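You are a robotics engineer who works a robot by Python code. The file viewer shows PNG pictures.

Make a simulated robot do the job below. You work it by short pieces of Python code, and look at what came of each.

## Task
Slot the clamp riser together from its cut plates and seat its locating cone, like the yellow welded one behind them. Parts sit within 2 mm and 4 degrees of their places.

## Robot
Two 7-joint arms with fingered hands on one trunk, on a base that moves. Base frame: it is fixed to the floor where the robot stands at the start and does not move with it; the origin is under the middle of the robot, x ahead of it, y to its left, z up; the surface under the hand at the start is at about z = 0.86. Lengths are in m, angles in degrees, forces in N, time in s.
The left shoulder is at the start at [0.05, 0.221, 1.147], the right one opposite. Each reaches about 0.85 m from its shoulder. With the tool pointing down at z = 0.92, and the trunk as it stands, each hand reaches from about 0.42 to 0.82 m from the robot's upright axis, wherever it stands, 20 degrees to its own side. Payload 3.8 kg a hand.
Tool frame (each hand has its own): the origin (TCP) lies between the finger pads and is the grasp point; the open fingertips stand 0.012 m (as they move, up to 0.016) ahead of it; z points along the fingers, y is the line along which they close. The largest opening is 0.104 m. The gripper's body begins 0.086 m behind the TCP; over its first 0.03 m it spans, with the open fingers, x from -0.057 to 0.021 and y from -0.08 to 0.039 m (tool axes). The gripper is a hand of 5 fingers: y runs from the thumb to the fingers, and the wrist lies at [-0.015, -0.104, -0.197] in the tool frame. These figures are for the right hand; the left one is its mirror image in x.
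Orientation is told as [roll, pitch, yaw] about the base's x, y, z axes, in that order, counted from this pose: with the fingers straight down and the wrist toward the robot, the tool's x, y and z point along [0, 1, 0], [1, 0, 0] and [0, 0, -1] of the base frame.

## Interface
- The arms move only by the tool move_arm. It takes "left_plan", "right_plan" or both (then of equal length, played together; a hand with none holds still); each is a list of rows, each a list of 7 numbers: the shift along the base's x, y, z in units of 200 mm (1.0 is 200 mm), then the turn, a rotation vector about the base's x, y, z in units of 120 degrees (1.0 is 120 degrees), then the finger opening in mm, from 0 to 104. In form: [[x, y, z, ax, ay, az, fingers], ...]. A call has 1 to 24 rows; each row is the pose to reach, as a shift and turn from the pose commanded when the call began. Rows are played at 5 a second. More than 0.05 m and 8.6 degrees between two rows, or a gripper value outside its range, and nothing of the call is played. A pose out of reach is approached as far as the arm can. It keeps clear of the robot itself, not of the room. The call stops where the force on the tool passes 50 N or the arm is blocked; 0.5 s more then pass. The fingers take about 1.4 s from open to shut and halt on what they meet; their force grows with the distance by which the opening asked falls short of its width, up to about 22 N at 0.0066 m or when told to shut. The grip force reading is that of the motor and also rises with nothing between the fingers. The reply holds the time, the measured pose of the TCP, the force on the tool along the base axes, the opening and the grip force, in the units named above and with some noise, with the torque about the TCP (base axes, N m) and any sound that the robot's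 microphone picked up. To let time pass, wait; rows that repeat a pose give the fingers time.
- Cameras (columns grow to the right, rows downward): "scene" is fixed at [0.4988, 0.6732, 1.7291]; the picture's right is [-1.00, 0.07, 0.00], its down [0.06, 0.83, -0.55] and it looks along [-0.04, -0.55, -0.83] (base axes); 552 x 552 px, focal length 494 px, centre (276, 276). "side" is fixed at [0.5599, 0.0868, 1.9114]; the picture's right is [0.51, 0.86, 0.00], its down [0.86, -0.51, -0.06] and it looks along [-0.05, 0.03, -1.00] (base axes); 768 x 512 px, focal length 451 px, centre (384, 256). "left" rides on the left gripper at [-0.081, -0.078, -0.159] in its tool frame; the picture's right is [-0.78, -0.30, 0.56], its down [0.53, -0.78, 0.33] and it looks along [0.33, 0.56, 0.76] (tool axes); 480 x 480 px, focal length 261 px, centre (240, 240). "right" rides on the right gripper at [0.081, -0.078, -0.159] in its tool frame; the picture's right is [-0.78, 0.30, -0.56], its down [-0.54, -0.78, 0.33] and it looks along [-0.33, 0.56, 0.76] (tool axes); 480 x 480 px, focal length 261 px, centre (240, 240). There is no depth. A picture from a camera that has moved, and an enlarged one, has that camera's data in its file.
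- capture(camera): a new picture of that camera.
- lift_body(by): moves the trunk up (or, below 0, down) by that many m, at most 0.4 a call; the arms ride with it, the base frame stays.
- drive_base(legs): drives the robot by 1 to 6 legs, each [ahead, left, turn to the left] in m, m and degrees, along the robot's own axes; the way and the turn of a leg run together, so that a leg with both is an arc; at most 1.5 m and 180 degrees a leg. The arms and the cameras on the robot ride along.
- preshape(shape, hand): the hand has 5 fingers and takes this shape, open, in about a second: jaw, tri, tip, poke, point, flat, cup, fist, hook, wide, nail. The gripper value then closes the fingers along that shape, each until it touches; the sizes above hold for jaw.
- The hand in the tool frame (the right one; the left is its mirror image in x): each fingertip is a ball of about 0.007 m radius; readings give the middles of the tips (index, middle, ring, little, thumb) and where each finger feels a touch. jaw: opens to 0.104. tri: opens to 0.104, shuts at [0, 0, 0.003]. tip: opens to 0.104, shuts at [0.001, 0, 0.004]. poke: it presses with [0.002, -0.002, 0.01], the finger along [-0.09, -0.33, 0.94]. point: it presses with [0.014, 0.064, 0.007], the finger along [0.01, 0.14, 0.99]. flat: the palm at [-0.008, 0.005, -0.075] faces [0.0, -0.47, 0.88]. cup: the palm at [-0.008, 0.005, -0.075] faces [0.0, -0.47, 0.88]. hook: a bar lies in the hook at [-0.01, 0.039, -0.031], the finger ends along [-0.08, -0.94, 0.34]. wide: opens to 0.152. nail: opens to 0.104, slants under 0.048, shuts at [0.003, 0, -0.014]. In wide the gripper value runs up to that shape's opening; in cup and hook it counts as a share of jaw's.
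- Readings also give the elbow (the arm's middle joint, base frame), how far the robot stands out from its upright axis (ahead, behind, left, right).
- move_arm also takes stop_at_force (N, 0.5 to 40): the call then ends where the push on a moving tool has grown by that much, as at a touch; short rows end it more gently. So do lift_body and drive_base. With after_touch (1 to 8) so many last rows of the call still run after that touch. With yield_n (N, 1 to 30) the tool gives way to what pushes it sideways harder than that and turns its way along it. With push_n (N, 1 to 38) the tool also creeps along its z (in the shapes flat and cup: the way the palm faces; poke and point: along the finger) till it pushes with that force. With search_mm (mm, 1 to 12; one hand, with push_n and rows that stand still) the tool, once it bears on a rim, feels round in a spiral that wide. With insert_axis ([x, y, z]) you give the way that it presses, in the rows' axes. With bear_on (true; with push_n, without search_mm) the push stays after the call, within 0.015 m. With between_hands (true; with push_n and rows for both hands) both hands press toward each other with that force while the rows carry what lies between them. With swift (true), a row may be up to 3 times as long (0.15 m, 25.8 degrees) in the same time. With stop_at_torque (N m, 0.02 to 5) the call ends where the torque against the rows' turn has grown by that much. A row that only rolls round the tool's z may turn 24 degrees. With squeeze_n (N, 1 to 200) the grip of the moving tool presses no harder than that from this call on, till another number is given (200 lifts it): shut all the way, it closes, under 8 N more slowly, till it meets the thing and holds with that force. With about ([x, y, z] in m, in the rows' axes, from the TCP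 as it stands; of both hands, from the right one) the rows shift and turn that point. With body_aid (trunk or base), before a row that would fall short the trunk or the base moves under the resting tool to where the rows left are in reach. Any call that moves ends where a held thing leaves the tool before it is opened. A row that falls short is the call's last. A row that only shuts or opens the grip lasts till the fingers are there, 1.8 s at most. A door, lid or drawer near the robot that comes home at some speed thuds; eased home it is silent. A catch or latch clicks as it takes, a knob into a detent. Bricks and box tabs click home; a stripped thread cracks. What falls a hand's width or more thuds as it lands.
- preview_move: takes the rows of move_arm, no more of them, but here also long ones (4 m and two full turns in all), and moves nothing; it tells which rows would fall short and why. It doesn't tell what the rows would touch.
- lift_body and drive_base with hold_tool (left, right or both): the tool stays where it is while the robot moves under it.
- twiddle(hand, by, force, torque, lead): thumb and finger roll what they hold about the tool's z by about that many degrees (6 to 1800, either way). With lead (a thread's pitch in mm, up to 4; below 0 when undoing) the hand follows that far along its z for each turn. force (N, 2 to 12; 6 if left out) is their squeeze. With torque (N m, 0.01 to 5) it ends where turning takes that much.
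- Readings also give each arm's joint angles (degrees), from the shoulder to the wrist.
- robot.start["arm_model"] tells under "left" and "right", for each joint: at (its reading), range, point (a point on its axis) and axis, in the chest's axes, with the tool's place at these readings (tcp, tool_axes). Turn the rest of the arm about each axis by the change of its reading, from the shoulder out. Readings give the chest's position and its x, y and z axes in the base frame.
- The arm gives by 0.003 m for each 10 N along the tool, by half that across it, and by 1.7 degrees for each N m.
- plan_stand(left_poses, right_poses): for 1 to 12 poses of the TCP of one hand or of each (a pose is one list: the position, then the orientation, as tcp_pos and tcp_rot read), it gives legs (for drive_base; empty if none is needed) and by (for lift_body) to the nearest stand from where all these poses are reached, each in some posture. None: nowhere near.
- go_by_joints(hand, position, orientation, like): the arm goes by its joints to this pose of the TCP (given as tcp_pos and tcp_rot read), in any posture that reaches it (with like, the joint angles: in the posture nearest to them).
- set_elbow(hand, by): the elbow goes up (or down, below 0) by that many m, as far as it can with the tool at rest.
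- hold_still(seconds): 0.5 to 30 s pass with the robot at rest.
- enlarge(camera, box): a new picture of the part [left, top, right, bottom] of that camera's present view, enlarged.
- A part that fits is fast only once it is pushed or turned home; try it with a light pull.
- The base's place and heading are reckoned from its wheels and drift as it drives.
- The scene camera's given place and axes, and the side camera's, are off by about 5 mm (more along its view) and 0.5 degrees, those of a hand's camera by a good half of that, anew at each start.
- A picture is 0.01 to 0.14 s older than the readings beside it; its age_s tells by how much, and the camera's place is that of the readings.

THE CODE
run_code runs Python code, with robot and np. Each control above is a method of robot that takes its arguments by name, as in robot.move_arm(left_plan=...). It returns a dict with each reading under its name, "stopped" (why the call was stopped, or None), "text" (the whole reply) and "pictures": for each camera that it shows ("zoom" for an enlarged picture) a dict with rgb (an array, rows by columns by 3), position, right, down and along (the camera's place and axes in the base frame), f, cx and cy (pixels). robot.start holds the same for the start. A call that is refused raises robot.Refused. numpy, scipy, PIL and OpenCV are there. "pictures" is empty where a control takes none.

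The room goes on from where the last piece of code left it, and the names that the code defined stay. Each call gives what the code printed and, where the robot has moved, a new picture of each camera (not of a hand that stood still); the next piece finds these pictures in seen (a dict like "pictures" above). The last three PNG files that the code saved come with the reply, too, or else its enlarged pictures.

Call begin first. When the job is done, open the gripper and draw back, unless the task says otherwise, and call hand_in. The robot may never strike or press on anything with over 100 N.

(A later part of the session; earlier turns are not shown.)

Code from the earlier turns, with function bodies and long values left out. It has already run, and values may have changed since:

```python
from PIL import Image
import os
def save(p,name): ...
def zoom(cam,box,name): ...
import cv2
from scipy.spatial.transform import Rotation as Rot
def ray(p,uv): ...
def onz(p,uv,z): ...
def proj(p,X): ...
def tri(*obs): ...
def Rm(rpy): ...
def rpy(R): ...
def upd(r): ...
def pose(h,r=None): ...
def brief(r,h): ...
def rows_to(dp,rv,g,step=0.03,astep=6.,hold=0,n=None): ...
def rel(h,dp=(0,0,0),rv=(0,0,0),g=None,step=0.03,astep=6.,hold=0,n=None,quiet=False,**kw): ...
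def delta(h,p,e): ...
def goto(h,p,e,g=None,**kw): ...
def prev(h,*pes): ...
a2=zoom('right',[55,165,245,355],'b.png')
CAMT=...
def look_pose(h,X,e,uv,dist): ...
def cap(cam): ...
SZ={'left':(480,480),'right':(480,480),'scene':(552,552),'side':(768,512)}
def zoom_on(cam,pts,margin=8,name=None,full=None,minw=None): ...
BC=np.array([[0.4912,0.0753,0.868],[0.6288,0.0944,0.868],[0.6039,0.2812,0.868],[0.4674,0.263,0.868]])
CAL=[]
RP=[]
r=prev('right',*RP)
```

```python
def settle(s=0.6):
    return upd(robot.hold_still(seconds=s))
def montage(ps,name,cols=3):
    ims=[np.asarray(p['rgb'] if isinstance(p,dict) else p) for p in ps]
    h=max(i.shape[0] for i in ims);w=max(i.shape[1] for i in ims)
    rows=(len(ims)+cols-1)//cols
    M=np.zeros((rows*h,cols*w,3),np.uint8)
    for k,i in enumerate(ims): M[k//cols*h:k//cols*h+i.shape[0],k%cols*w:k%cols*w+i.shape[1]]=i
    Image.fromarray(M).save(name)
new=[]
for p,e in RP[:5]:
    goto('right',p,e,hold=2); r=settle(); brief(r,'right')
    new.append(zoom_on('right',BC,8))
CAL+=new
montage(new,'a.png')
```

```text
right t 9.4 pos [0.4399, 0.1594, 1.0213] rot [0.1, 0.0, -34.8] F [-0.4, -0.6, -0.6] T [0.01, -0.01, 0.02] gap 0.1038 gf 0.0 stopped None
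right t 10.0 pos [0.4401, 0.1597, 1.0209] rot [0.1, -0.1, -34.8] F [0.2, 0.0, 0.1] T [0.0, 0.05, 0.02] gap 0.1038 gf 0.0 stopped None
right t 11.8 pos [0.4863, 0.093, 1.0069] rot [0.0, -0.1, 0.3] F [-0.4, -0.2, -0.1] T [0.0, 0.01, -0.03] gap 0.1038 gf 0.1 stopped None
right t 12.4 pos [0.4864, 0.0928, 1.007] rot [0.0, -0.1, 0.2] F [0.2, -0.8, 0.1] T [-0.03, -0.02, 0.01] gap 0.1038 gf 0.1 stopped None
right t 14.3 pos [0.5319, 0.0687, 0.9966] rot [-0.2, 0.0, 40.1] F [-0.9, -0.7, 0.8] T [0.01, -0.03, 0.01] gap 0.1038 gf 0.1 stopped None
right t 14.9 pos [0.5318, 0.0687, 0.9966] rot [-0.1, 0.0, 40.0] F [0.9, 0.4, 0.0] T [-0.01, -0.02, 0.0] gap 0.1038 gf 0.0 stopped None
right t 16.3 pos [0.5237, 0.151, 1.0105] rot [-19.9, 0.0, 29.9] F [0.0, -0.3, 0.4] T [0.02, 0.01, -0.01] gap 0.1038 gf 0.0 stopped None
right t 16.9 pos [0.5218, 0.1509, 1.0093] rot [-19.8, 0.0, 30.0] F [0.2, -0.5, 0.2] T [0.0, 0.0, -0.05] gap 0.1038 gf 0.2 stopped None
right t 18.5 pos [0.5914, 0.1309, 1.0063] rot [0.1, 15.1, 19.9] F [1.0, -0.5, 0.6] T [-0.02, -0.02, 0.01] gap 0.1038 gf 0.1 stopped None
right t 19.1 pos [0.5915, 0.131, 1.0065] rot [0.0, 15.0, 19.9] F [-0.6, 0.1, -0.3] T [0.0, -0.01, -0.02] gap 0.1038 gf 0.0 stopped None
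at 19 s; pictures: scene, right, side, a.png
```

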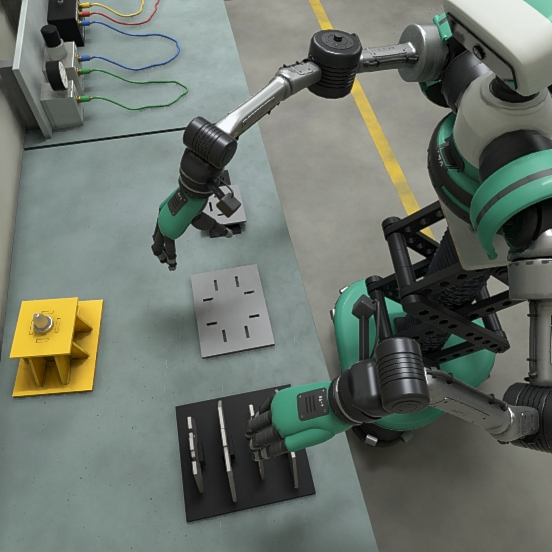

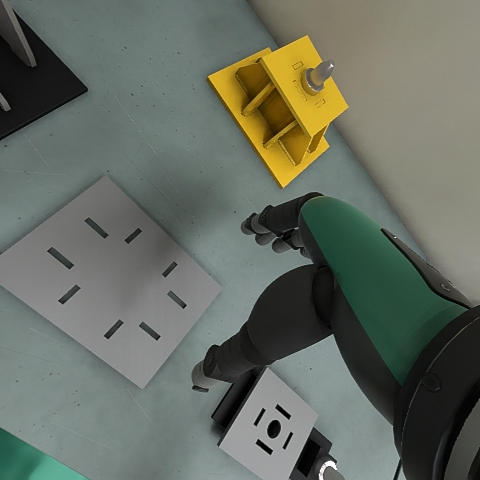

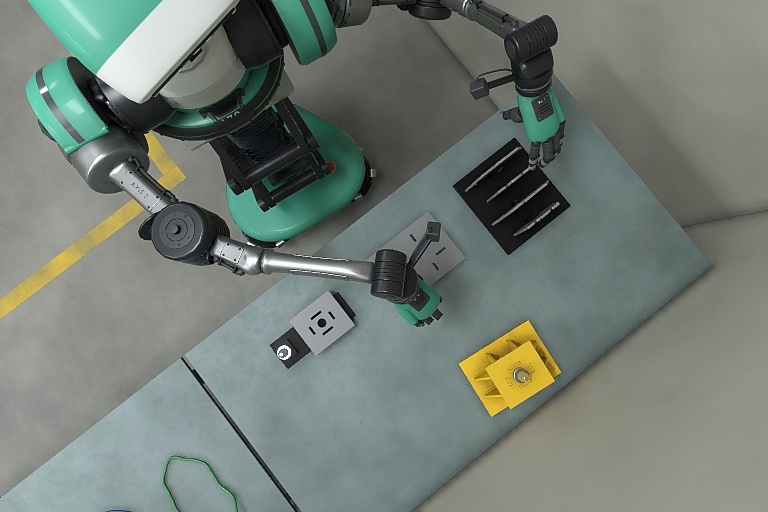

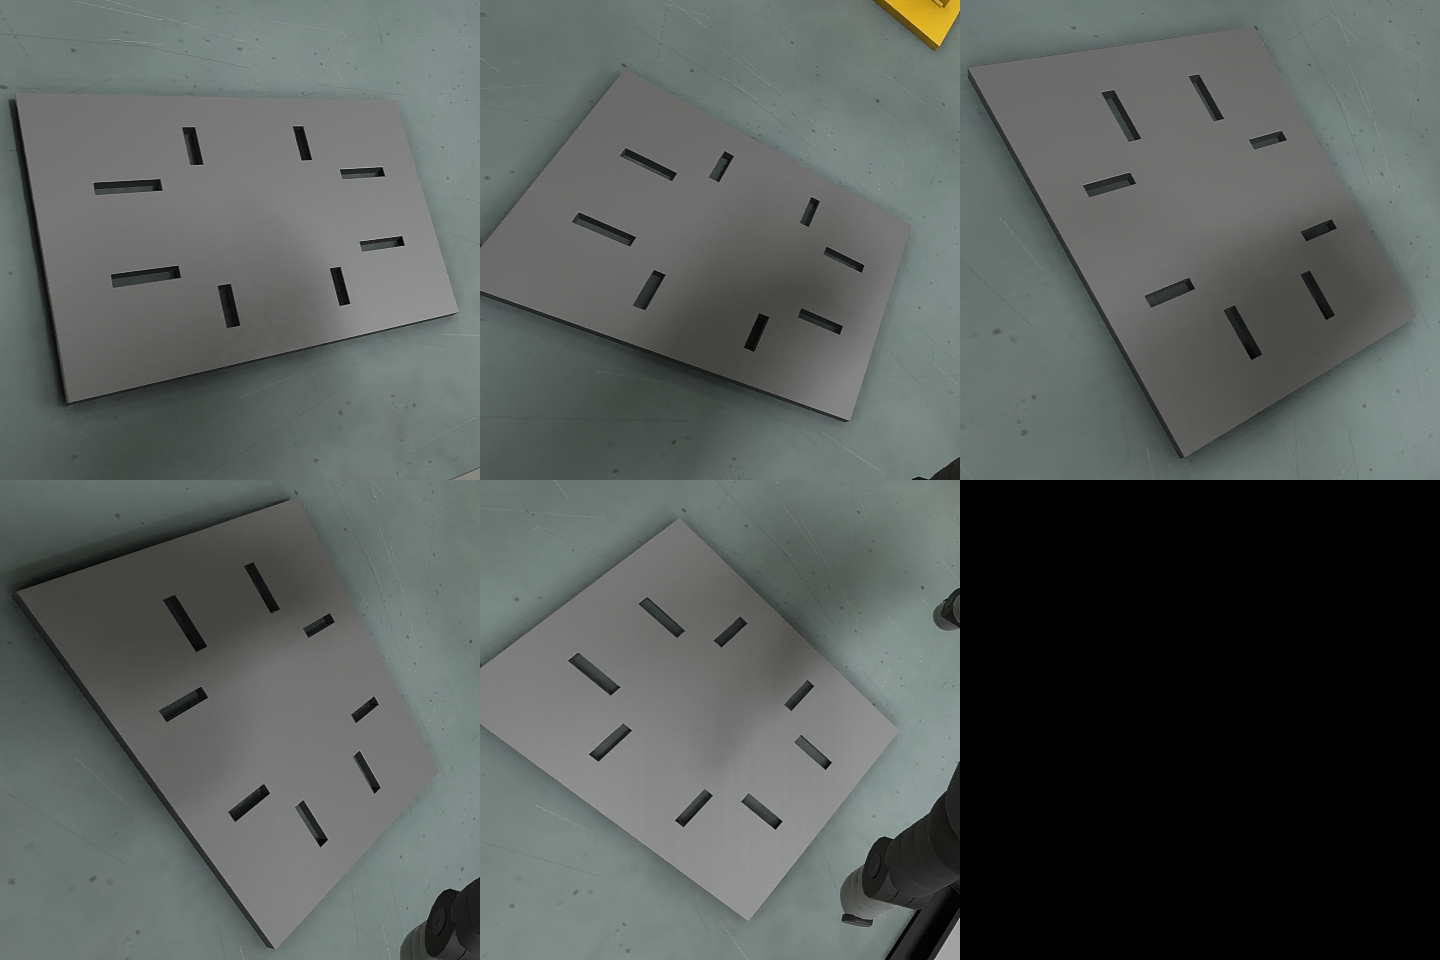

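```python
TPC=np.array([[0.6226,-0.1252,0.9],[0.525,-0.1366,0.9],[0.5108,-0.0262,0.9],[0.6084,-0.0148,0.9],[0.578,-0.19,0.93]])
TOPV=[]
for p,e in [([0.52,-0.08,1.03],[0,0,-25]),([0.56,-0.18,1.04],[0,0,30]),([0.48,-0.2,1.06],[0,0,0])]:
    goto('right',p,e,hold=2); settle(); TOPV.append(zoom_on('right',TPC,10))
montage(TOPV,'a.png')
LP=[]
for e,uv,dist in [([0,0,25],(340,230),0.35),([0,0,-10],(345,220),0.34),([0,0,-50],(330,220),0.34),([20,0,-30],(340,260),0.32),([0,0,-82],(330,220),0.34)]:
    p=look_pose('left',BC.mean(0),e,uv,dist); print(e,p); LP.append((p,e))
r=prev('left',*LP)
```

```text
right t 21.2 pos [0.5206, -0.0766, 1.0276] rot [0.2, 0.0, -24.9] F [-0.3, 0.7, -0.3] T [0.01, -0.01, 0.03] gap 0.1038 gf 0.0 stopped None
right t 24.4 pos [0.5596, -0.181, 1.0418] rot [-0.3, 0.1, 29.7] F [-0.3, -0.6, 0.3] T [-0.01, -0.02, 0.0] gap 0.1038 gf 0.0 stopped None
right t 26.6 pos [0.4819, -0.1992, 1.0587] rot [0.1, -0.3, 0.0] F [0.2, 0.5, 0.3] T [0.0, 0.01, -0.01] gap 0.1038 gf 0.0 stopped None
[0, 0, 25] [0.4454 0.2162 1.0228]
[0, 0, -10] [0.4856 0.2795 1.0106]
[0, 0, -50] [0.5488 0.2932 1.006 ]
[20, 0, -30] [0.5202 0.2042 1.0189]
[0, 0, -82] [0.6094 0.2753 1.006 ]
every row is in reach
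left fingertips at the last pose, as now bent (base frame): [[0.613, 0.216, 1.003], [0.629, 0.218, 1.002], [0.646, 0.219, 1.006], [0.661, 0.224, 1.025], [0.602, 0.333, 1.004]]
at 27 s; pictures: scene, right, side, a.png
```

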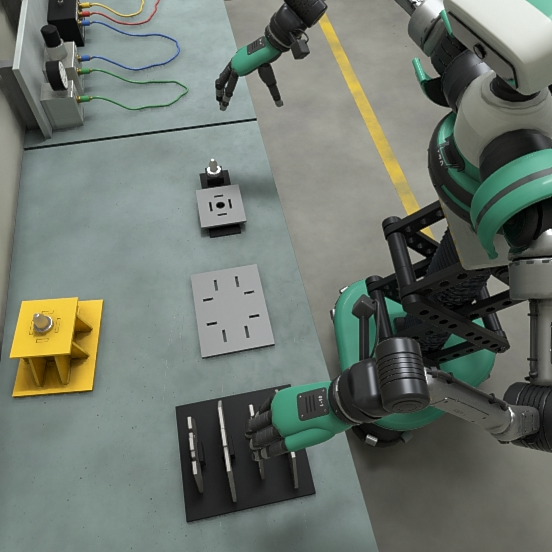

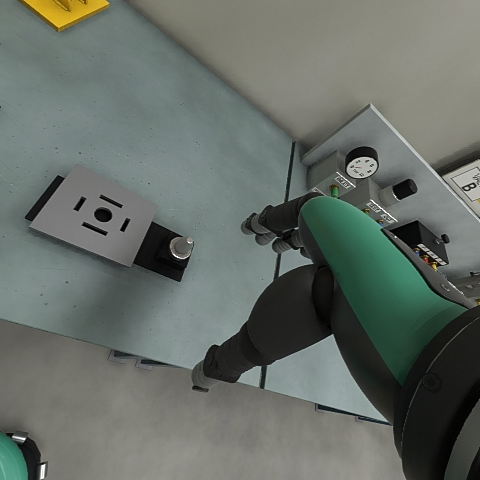

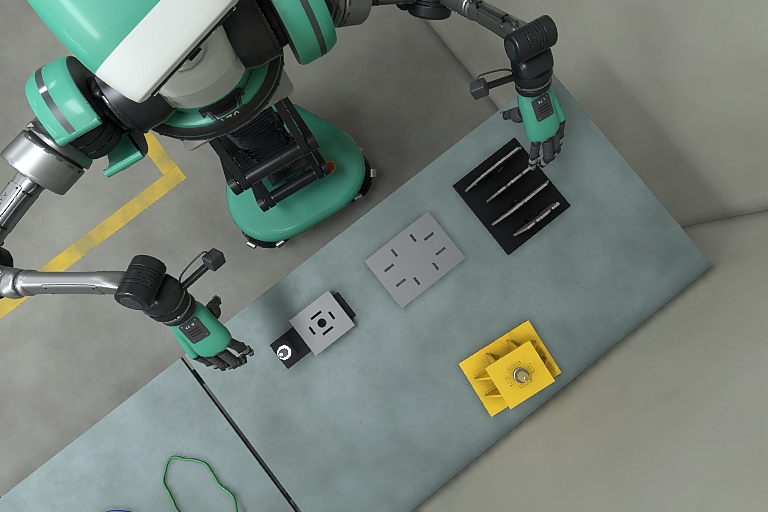

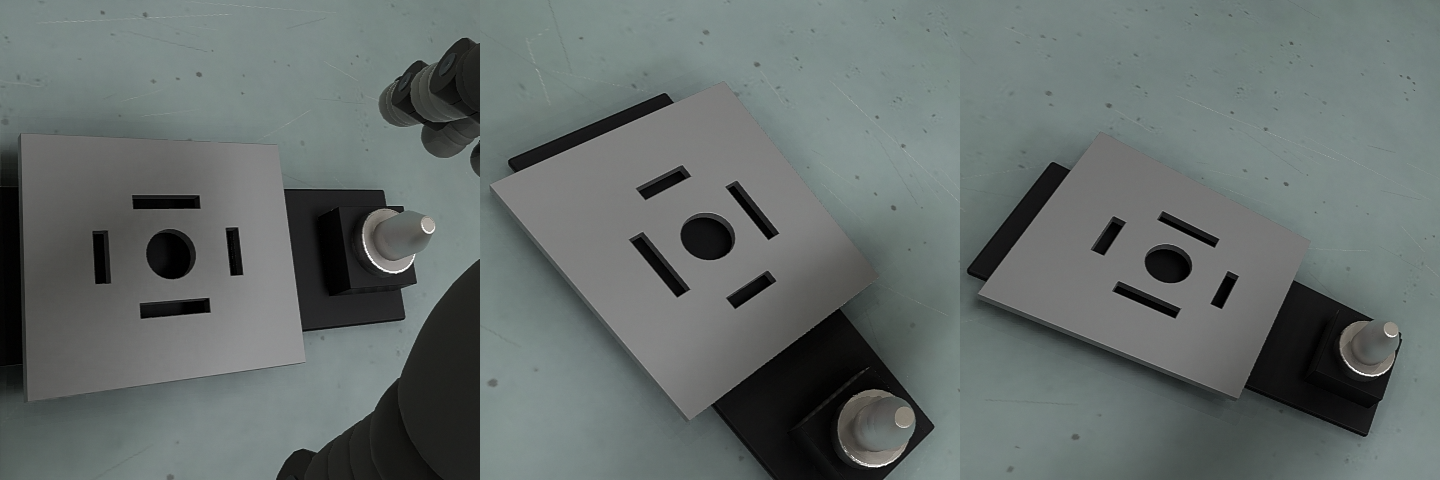

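```python
new=[]
for p,e in LP:
    goto('left',p,e,hold=2); r=settle(1.0); brief(r,'left')
    new.append(zoom_on('left',BC,8))
CAL+=new
montage(new,'a.png')
print(r['left_joint angles'])
```

```text
left t 29.7 pos [0.4455, 0.2162, 1.0217] rot [-0.1, -0.1, 25.1] F [0.0, -0.2, 0.0] T [0.0, -0.01, 0.03] gap 0.1034 gf 0.1 stopped None
left t 30.7 pos [0.4457, 0.2161, 1.0216] rot [0.0, 0.0, 25.1] F [0.5, 0.7, -0.1] T [-0.01, -0.01, 0.01] gap 0.1034 gf 0.1 stopped None
left t 32.3 pos [0.487, 0.2779, 1.0102] rot [-0.1, -0.1, -10.3] F [-0.6, 0.1, 0.6] T [-0.01, -0.03, 0.01] gap 0.1034 gf 0.1 stopped None
left t 33.3 pos [0.4868, 0.2778, 1.0103] rot [-0.1, -0.2, -10.0] F [0.2, -0.3, 0.7] T [0.01, 0.01, 0.01] gap 0.1034 gf 0.0 stopped None
left t 35.3 pos [0.5487, 0.2941, 1.0053] rot [-0.1, 0.0, -50.2] F [-0.1, 0.8, 0.3] T [0.01, 0.0, -0.05] gap 0.1034 gf 0.1 stopped None
left t 36.3 pos [0.5489, 0.294, 1.0052] rot [-0.1, 0.2, -50.1] F [0.1, -0.4, -0.6] T [0.0, -0.01, 0.04] gap 0.1034 gf 0.0 stopped None
left t 37.9 pos [0.5196, 0.2053, 1.0187] rot [20.2, 0.1, -29.9] F [0.2, -0.2, 0.7] T [-0.01, 0.02, 0.03] gap 0.1034 gf 0.1 stopped None
left t 38.9 pos [0.5197, 0.2054, 1.0187] rot [20.2, 0.1, -30.0] F [-0.3, -0.2, -0.7] T [-0.01, 0.0, -0.01] gap 0.1034 gf 0.2 stopped None
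left t 41.5 pos [0.61, 0.2748, 1.008] rot [-0.1, -0.2, -82.2] F [-0.1, 0.4, -0.1] T [-0.01, 0.01, -0.01] gap 0.1034 gf 0.1 stopped None
left t 42.5 pos [0.6102, 0.2748, 1.0077] rot [0.0, -0.1, -82.1] F [-0.4, 0.2, 0.6] T [-0.01, -0.02, 0.01] gap 0.1034 gf 0.1 stopped None
[83.1, 36.1, -42.1, 51.6, 91.2, -99.6, -68.5]
at 43 s; pictures: scene, left, side, a.png
```

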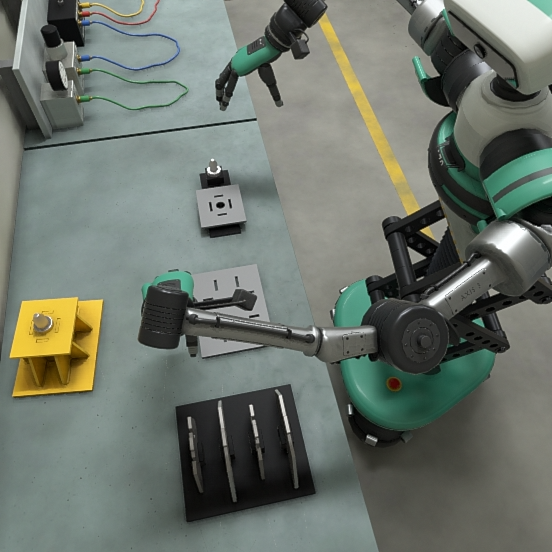

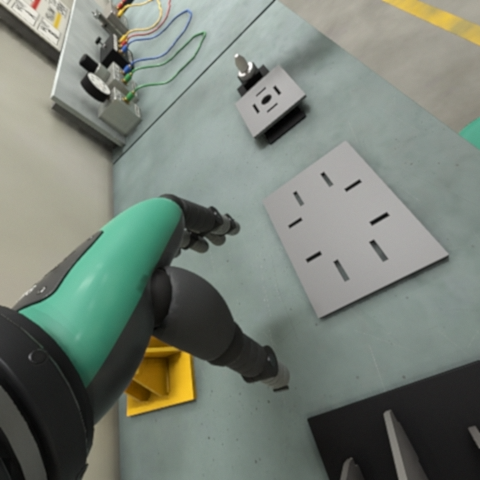

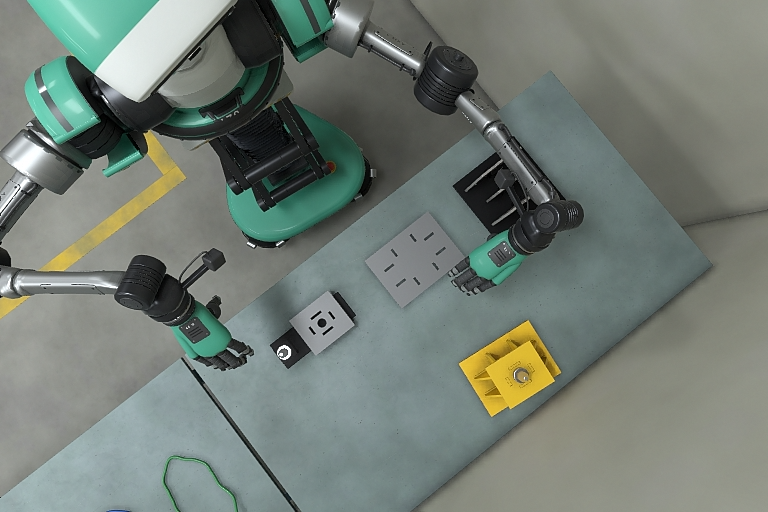

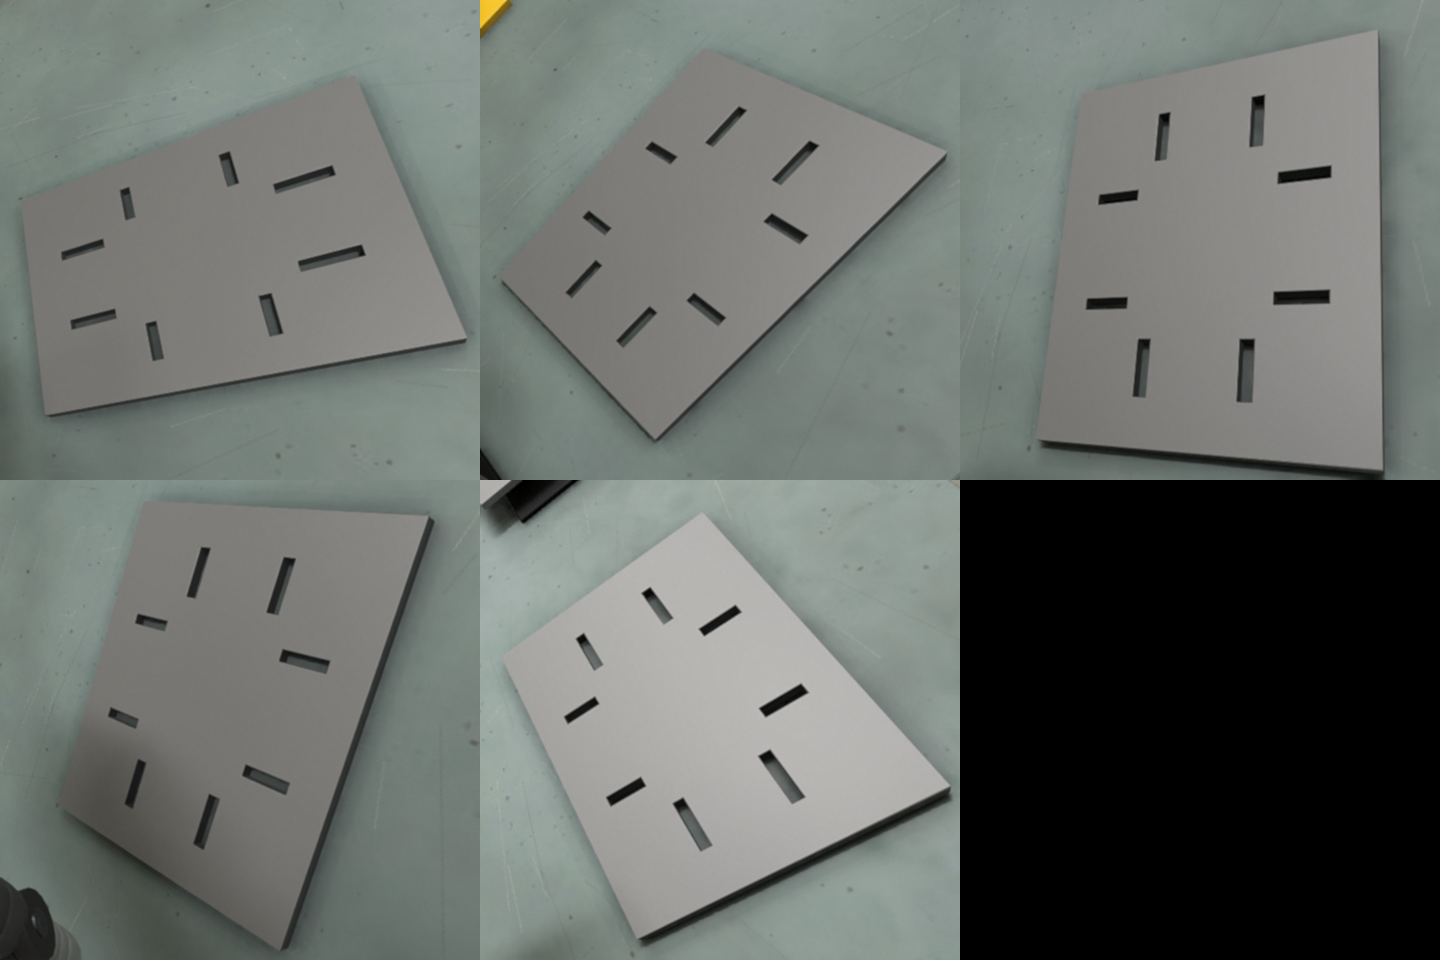

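```python
from scipy.optimize import least_squares
from scipy import ndimage as ndi
def camR(p):
    M=np.array([p['right'],p['down'],p['along']],float).T
    U,_,Vt=np.linalg.svd(M); return U@Vt
def adj(p,d):
    q=dict(p);R=camR(p)
    q['position']=np.array(p['position'])+R@np.array(d[:3])
    R2=R@Rot.from_rotvec(d[3:6]).as_matrix()
    q['right'],q['down'],q['along']=R2[:,0],R2[:,1],R2[:,2]
    return q
def Rz(a): return Rot.from_euler('z',a,degrees=True).as_matrix()
def rect(cx,cy,lx,ly,z=0): # ccw
    return np.array([[cx-lx/2,cy-ly/2,z],[cx+lx/2,cy-ly/2,z],[cx+lx/2,cy+ly/2,z],[cx-lx/2,cy+ly/2,z]])
def base_slots(g):
    sx,sy,sl,lx,ly,ll,w=g[:7]
    return [rect(a*sx,b*sy,sl,w) for a in(-1,1) for b in(-1,1)]+[rect(a*lx,b*ly,w,ll) for a in(-1,1) for b in(-1,1)]
def place(P,b): return np.asarray(P)@Rz(b[3]).T+np.array(b[:3])
def gray(p,s=0.6):
    return ndi.gaussian_filter(np.asarray(p['rgb']).astype(float).mean(2),s)
def samp(I,uv,order=1):
    return ndi.map_coordinates(I,[uv[...,1]-0.5,uv[...,0]-0.5],order=order,mode='nearest')
def slot_edges(p,polys,rng=3,I=None,thr=3):
    # polys: world ccw; bright outside, dark inside. returns (poly,edge,uv)
    I=gray(p) if I is None else I
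    out=[]
    H,W=I.shape
    for k,P in enumerate(polys):
        U=proj(p,P);c=U.mean(0)
        for j in range(len(P)):
            a,b=U[j],U[(j+1)%len(P)];L=np.linalg.norm(b-a);t=(b-a)/L;n=np.array([-t[1],t[0]])
            if n@((a+b)/2-c)<0:n=-n
            m=max(1,int((L-5)/3))
            for s in (np.linspace(2.5,L-2.5,m) if m>1 else [L/2]):
                q=a+t*s
                if not(5<q[0]<W-5 and 5<q[1]<H-5):continue
                o=np.arange(-rng,rng+.01,0.25)
                pts=q+o[:,None]*n
                f=lambda d:sum(samp(I,pts+n*d+t*e) for e in(-1,0,1))/3
                gr=f(0.5)-f(-0.5)
                i=np.argmax(gr)
                if i in(0,len(o)-1) or gr[i]<thr:continue
                lo,hi=max(0,i-3),min(len(o),i+4);w=np.clip(gr[lo:hi]-0.5*gr[i],0,None)
                out.append((k,j,q+n*(o[lo:hi]@w/w.sum())))
    return out
def edge_res(p,polys,E):
    if not E:return np.zeros(0)
    U=[proj(p,P) for P in polys]
    a=np.array([U[k][j] for k,j,_ in E]);b=np.array([U[k][(j+1)%len(U[k])] for k,j,_ in E]);q=np.array([e[2] for e in E])
    t=b-a;t/=np.linalg.norm(t,axis=1)[:,None]
    return (q-a)[:,0]*t[:,1]-(q-a)[:,1]*t[:,0]
def coarse(p,polys,R=25):
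    I=gray(p,1);D=np.clip(ndi.median_filter(I,31)-I,0,None)/ (ndi.median_filter(I,31)+1)
    T=np.zeros(I.shape,np.float32)
    for P in polys: cv2.fillPoly(T,[np.round((proj(p,P)-0.5)*16).astype(np.int32)],1,shift=4)
    Dp=np.pad(D.astype(np.float32),R)
    c=cv2.matchTemplate(Dp,T,cv2.TM_CCORR);i=np.unravel_index(c.argmax(),c.shape)
    du,dv=i[1]-R,i[0]-R
    X=np.mean([P.mean(0) for P in polys],0);dist=(X-p['position'])@p['along']
    return np.array([-du*dist/p['f'],-dv*dist/p['f'],0,0,0,0.])
def fit_cam(p,polys,d0=None,rngs=(4,3,2,2),prior=(0.01,0.02)):
    d=coarse(p,polys) if d0 is None else np.array(d0,float)
    dref=d.copy();I=gray(p)
    for rng in rngs:
        E=slot_edges(adj(p,d),polys,rng,I)
        s=least_squares(lambda x:np.r_[edge_res(adj(p,x),polys,E),(x-dref)[:3]/prior[0],(x-dref)[3:]/prior[1]],d,loss='soft_l1',f_scale=0.3,x_scale=1e-3);d=s.x
    return d,E,np.median(np.abs(edge_res(adj(p,d),polys,E)))
def draw(p,polys,col=(255,0,0),img=None,closed=True,sc=1):
    im=np.ascontiguousarray(np.asarray(p['rgb']) if img is None else img).copy()
    if img is None and sc!=1: im=cv2.resize(im,None,fx=sc,fy=sc,interpolation=cv2.INTER_CUBIC)
    for P in polys: cv2.polylines(im,[np.round((proj(p,P)*sc-0.5)*16).astype(np.int32)],closed,col,1,cv2.LINE_AA,4)
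    return im
g=np.array([0.042,0.028,0.0205,0.0218,0.0586,0.0245,0.006]);B=np.array([0.5475,0.178,0.868,7.5])
polys=[place(P,B) for P in base_slots(g)]
FE=[];FD=[]
for p in CAL:
    d,E,m=fit_cam(p,polys);FE.append(E);FD.append(d);print(p['cam'],d,len(E),round(m,2))
montage([draw(adj(p,d),polys) for p,d in zip(CAL[2:],FD[2:])],'a.png',4)
```

```text
side [-0.0229  0.0173  0.0022  0.0165  0.022  -0.0014] 234 0.14
scene [-0.001   0.0138  0.0086  0.008   0.0046 -0.0028] 296 0.12
right [-0.0022 -0.0046  0.0001 -0.0013  0.0116 -0.0066] 218 0.11
right [ 0.0024 -0.0033  0.0015 -0.0026 -0.0009 -0.0069] 200 0.13
right [ 0.0046  0.0006  0.0025  0.0054 -0.0076 -0.0006] 227 0.14
right [ 0.003  -0.0017  0.0028  0.0003  0.0006 -0.0064] 214 0.1
right [-0.0001 -0.0032  0.0006 -0.0081  0.0062 -0.01  ] 204 0.15
left [-0.0013 -0.0056 -0.0011 -0.009  -0.0011  0.0037] 215 0.23
left [-0.0047 -0.0031  0.0008 -0.0016  0.0084 -0.0003] 198 0.28
left [-0.0043 -0.      0.0031  0.0089  0.0078 -0.007 ] 251 0.35
left [-0.0044 -0.004   0.0004 -0.0024  0.0088  0.001 ] 221 0.27
left [ 0.001   0.0025  0.0013  0.0133 -0.0052 -0.0063] 214 0.27
at 43 s; pictures: a.png
```

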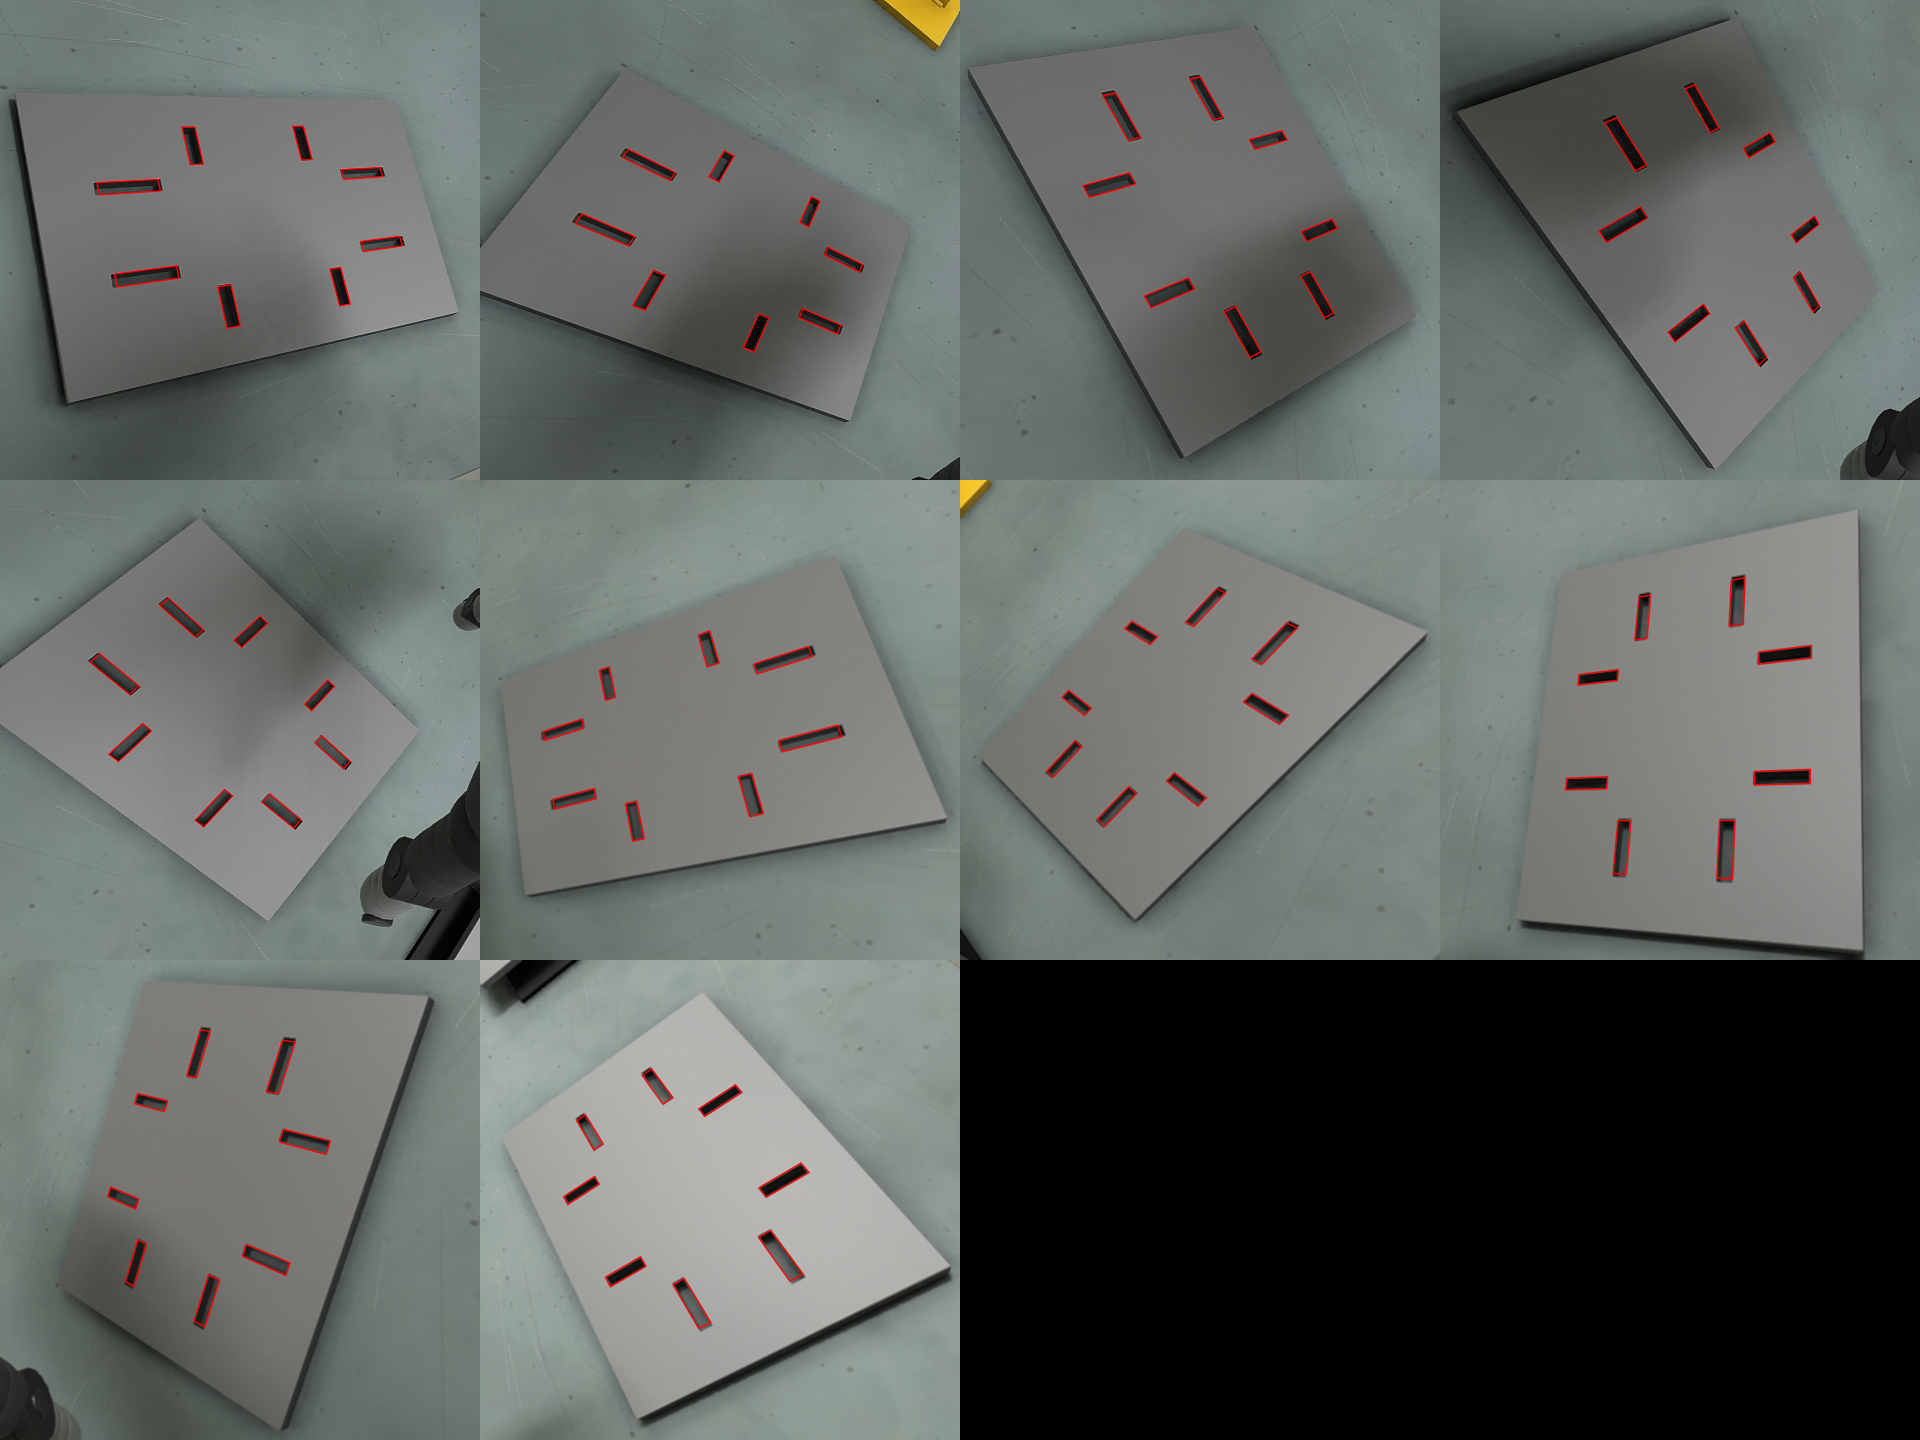

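```python
cams=['left','right','scene','side']
def unpack(x): return x[:7],x[7:11],{c:x[11+6*i:17+6*i] for i,c in enumerate(cams)}
def jres(x):
    g_,B_,D=unpack(x);pl=[place(P,B_) for P in base_slots(g_)]
    rs=[edge_res(adj(p,D[p['cam']]),pl,E) for p,E in zip(CAL,FE)]
    pr=[np.r_[D[c][:3]/(0.003 if c in('left','right') else 0.006),D[c][3:]/(0.005 if c in('left','right') else 0.009)] for c in cams]
    return np.concatenate(rs+pr)
g[4]=0.0592;g[5]=0.0258
polys=[place(P,B) for P in base_slots(g)]
for i,p in enumerate(CAL): FD[i],FE[i],m=fit_cam(p,polys,FD[i],(3,2,2))
x0=np.r_[g,B,np.zeros(24)]
xs=np.r_[np.ones(10)*1e-3,0.1,np.ones(24)*1e-3]
s=least_squares(jres,x0,loss='soft_l1',f_scale=0.5,x_scale=xs)
g,B,DC=unpack(s.x);print(g*1000,B);
for c in cams:print(c,DC[c]*1000)
polys=[place(P,B) for P in base_slots(g)]
for p,E in zip(CAL,FE):
    q=adj(p,DC[p['cam']]);e=edge_res(q,polys,E)
    s2=least_squares(lambda b:edge_res(q,[place(P,[b[0],b[1],B[2],b[2]]) for P in base_slots(g)],E),[B[0],B[1],B[3]],loss='soft_l1',f_scale=0.3,x_scale=[1e-3,1e-3,.1])
    print(p['cam'],np.median(abs(e)).round(2),(s2.x-B[[0,1,3]])*[1000,1000,1])
```

```text
[42.4191 28.2584 21.0456 22.1943 59.5841 27.0677  6.0044] [0.5473 0.1789 0.8655 8.2735]
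left [  2.9866  -7.2837  -3.072  -20.0016 -14.5509  -4.3793]
right [  6.6534   1.7252   0.658   13.5279 -15.6141  -9.2146]
scene [  4.2281   3.2156  -4.1054  -2.708    0.1141 -15.5412]
side [ -0.5406   0.26   -11.3669  -0.0784   0.2392 -13.4412]
side 0.15 [-0.0003 -0.0014 -0.0016]
scene 0.12 [-0.0038 -0.0015 -0.0003]
right 1.08 [-0.7137 -0.2064 -0.0172]
right 0.51 [ 0.1896  0.2071 -0.1583]
right 0.29 [-0.1632  1.0054 -0.0579]
right 1.04 [-0.8011 -0.3853 -0.2108]
right 0.72 [ 0.7188 -0.0135 -0.1068]
left 0.48 [ 0.3302 -0.1505  0.0088]
left 0.51 [ 0.1415 -0.8785  0.0157]
left 0.9 [-0.5111  0.3638  0.048 ]
left 0.42 [0.0423 0.3636 0.1489]
left 1.85 [ 0.8339 -1.1421  0.2671]
at 43 s; pictures: none, as the robot has not moved
```

```python
from scipy.sparse import lil_matrix
hand_idx=[i for i,p in enumerate(CAL) if p['cam'] in('left','right')]
def wadj(p,w):
    # world-frame error about the TCP
    q=dict(p);c=p['tcp'][0];R=Rot.from_rotvec(w[3:]).as_matrix()
    q['position']=c+R@(p['position']-c)+w[:3]
    for k in('right','down','along'):q[k]=R@p[k]
    return q
def jres2(x):
    g_,B_,D=unpack(x);pl=[place(P,B_) for P in base_slots(g_)];rs=[]
    W=x[35:].reshape(-1,6)
    for i,(p,E) in enumerate(zip(CAL,FE)):
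        q=adj(p,D[p['cam']])
        if i in hand_idx:q=wadj(q,W[hand_idx.index(i)])
        e=edge_res(q,pl,E)/0.5
        rs.append(np.sign(e)*np.sqrt(2*(np.sqrt(1+e*e)-1)))
    pr=[np.r_[D[c][:3]/(0.002 if c in('left','right') else 0.005),D[c][3:]/(0.004 if c in('left','right') else 0.007)] for c in cams]
    return np.concatenate(rs+pr+[(W/np.r_[[0.001]*3,[0.003]*3]).ravel()])
for it in range(2):
    polys=[place(P,B) for P in base_slots(g)]
    for i,p in enumerate(CAL): FD[i],FE[i],m=fit_cam(p,polys,None,(4,3,2,2))
    x0=np.r_[g,B,np.zeros(24),np.zeros(6*len(hand_idx))]
    xs=np.r_[np.ones(10)*1e-3,0.1,np.ones(len(x0)-11)*1e-3]
    s=least_squares(jres2,x0,x_scale=xs,max_nfev=20)
    g,B,DC=unpack(s.x);print(g*1000,B)
for c in cams:print(c,DC[c]*1000)
print(s.x[35:].reshape(-1,6)*1000)
cov=np.linalg.inv(s.jac.T@s.jac);print(np.sqrt(np.diag(cov))[:35]*1000)
```

```text
[42.0924 28.0605 20.8444 22.035  59.1179 26.8993  5.919 ] [0.5467 0.179  0.866  7.424 ]
[42.0936 28.0609 20.8507 22.036  59.1177 26.898   5.9183] [0.5467 0.179  0.866  7.4255]
left [-1.0819 -0.6414  0.3191  1.685   0.8034 -0.1733]
right [-0.2832 -0.0399  0.7946  3.588   3.0911 -1.5934]
scene [-2.6219  5.0899  2.114  -2.1673  7.8474 -3.014 ]
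side [-1.3574 -0.1604 -4.131   1.0409  1.3509  1.271 ]
[[ 0.7062  0.4494  0.3412  0.5683 -0.454  -0.3675]
 [-0.2461 -0.0067 -0.385   0.2941 -1.0144  0.977 ]
 [ 0.0827 -0.0341 -0.2252  0.1194 -0.0128  0.0498]
 [ 1.0155 -0.0071 -0.0028 -0.1551 -2.5211  1.0654]
 [-0.6815 -0.4734  0.4833 -1.3668  0.8973  0.4939]
 [-0.6658  0.5352  0.3575  0.5982  0.4023  1.122 ]
 [-0.0155  0.7899  0.4605  0.8818  0.0108 -0.1865]
 [ 0.795  -0.8104 -0.4099 -0.3996  0.0807  0.3874]
 [-0.3792 -0.8898  0.1108 -0.1631  1.7593 -0.5306]
 [-0.6821  0.3909 -0.7099 -1.4239  1.0351 -0.8623]]
[  0.1436   0.095    0.0807   0.0748   0.2004   0.0991   0.0224   0.5949   0.579    1.4456 129.8363   0.9166   0.7963   1.0461   1.8545   1.5709
   2.0008   0.9299   0.7975   1.0482   1.9301   1.6163   2.032    1.4722   1.6375   2.7942   1.4327   1.4707   1.9481   3.748    3.6894   2.9496
   3.5095   3.5575   2.2878]
at 43 s; pictures: none, as the robot has not moved
```

```python
g=np.array([0.042,0.028,0.0208,0.022,0.059,0.0268,0.0059])
def cal(p): return adj(p,DC[p['cam']])
RK=np.array([[0.44,0.34,0.866],[0.65,0.365,0.866],[0.628,0.555,0.866],[0.42,0.53,0.866],[0.46,0.44,0.95],[0.62,0.46,0.95]])
RKV=[]
goto('left',[0.55,0.33,1.04],[0,0,-60],hold=0)
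for p,e in [([0.58,0.52,1.02],[0,0,-45]),([0.50,0.50,1.01],[0,0,0]),([0.42,0.45,1.0],[0,0,25])]:
    goto('left',p,e,hold=2); settle(1.0); RKV.append(zoom_on('left',RK,0))
montage(RKV,'a.png')
```

```text
left t 43.9 pos [0.5486, 0.3291, 1.0424] rot [-0.1, -0.2, -59.8] F [-0.6, -0.2, 0.2] T [0.02, 0.0, 0.01] gap 0.1034 gf 0.1 stopped None
left t 45.8 pos [0.5802, 0.5218, 1.0184] rot [-0.4, 0.1, -45.0] F [0.5, 0.2, 1.1] T [0.01, 0.0, 0.02] gap 0.1034 gf 0.1 stopped None
left t 49.1 pos [0.5016, 0.4978, 1.0094] rot [0.4, -0.2, -0.2] F [0.0, 0.1, -0.1] T [-0.01, -0.01, 0.02] gap 0.1034 gf 0.1 stopped None
left t 52.0 pos [0.4171, 0.4504, 1.0019] rot [0.1, 0.1, 25.3] F [0.1, 0.3, -0.2] T [0.01, 0.02, -0.02] gap 0.1034 gf 0.0 stopped None
at 53 s; pictures: scene, left, side, a.png
```

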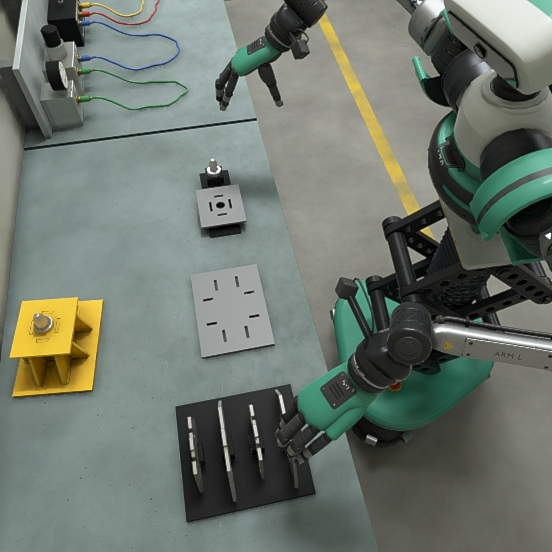

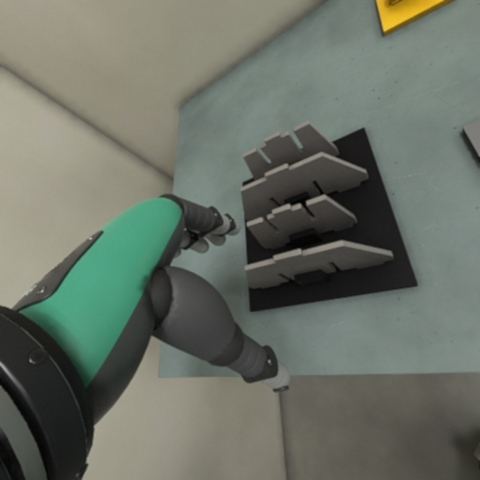

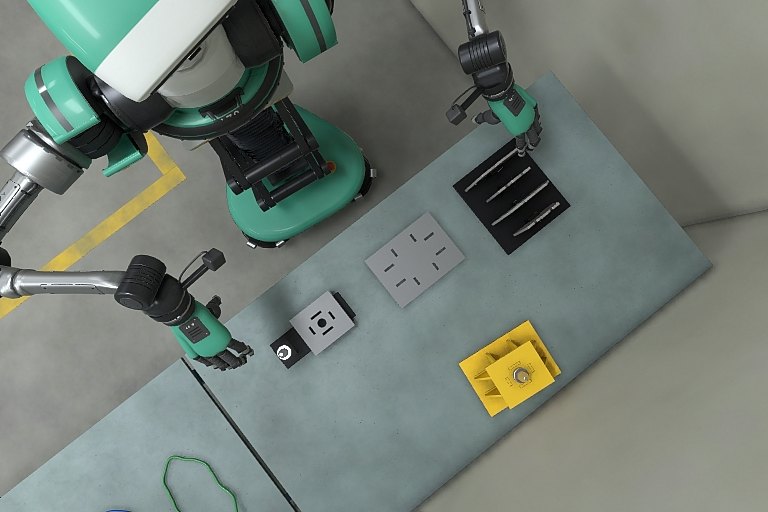

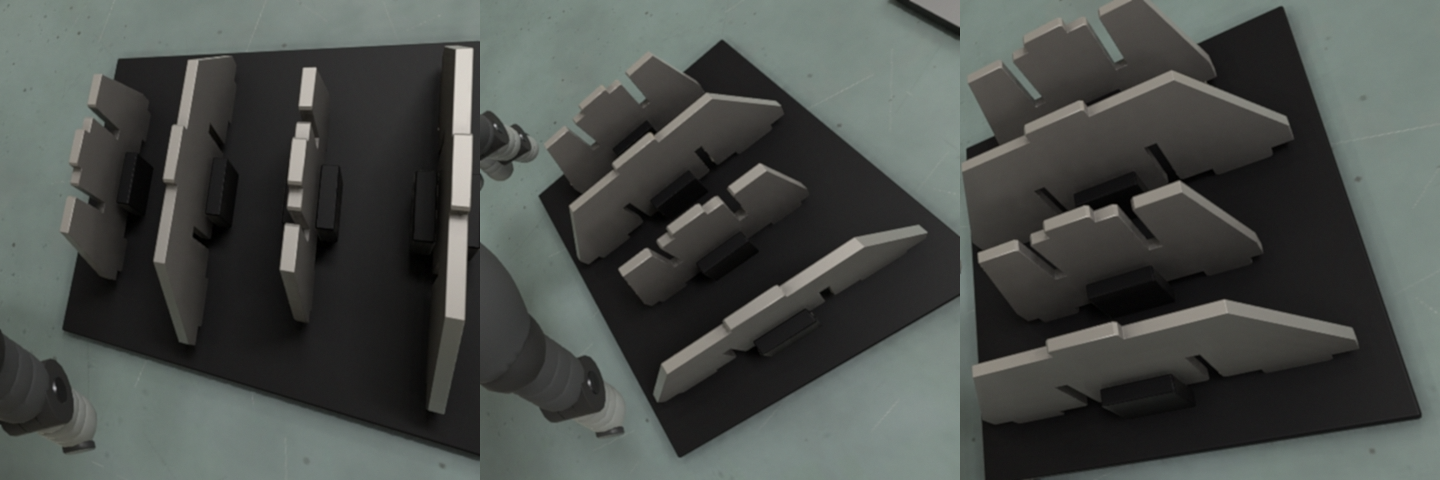

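```python
rs=zoom_on('side',RK,0,'a.png'); rc=zoom_on('scene',RK,0,'b.png')
l1=dict(zoom('left',[235,175,370,310],'c.png'),cam='left',tcp=pose('left'))
l2=dict(zoom('left',[235,110,380,255],'d.png'),cam='left',tcp=pose('left'))
Image.fromarray(cv2.resize(rs['rgb'],None,fx=2,fy=2,interpolation=cv2.INTER_CUBIC)).save('a.png')
Image.fromarray(cv2.resize(rc['rgb'],None,fx=2,fy=2,interpolation=cv2.INTER_CUBIC)).save('b.png')
montage([cv2.resize(q['rgb'],None,fx=2,fy=2,interpolation=cv2.INTER_CUBIC) for q in(l1,l2)],'d.png',2)
os.remove('c.png')
```

```text
at 53 s; pictures: a.png, b.png, d.png
```

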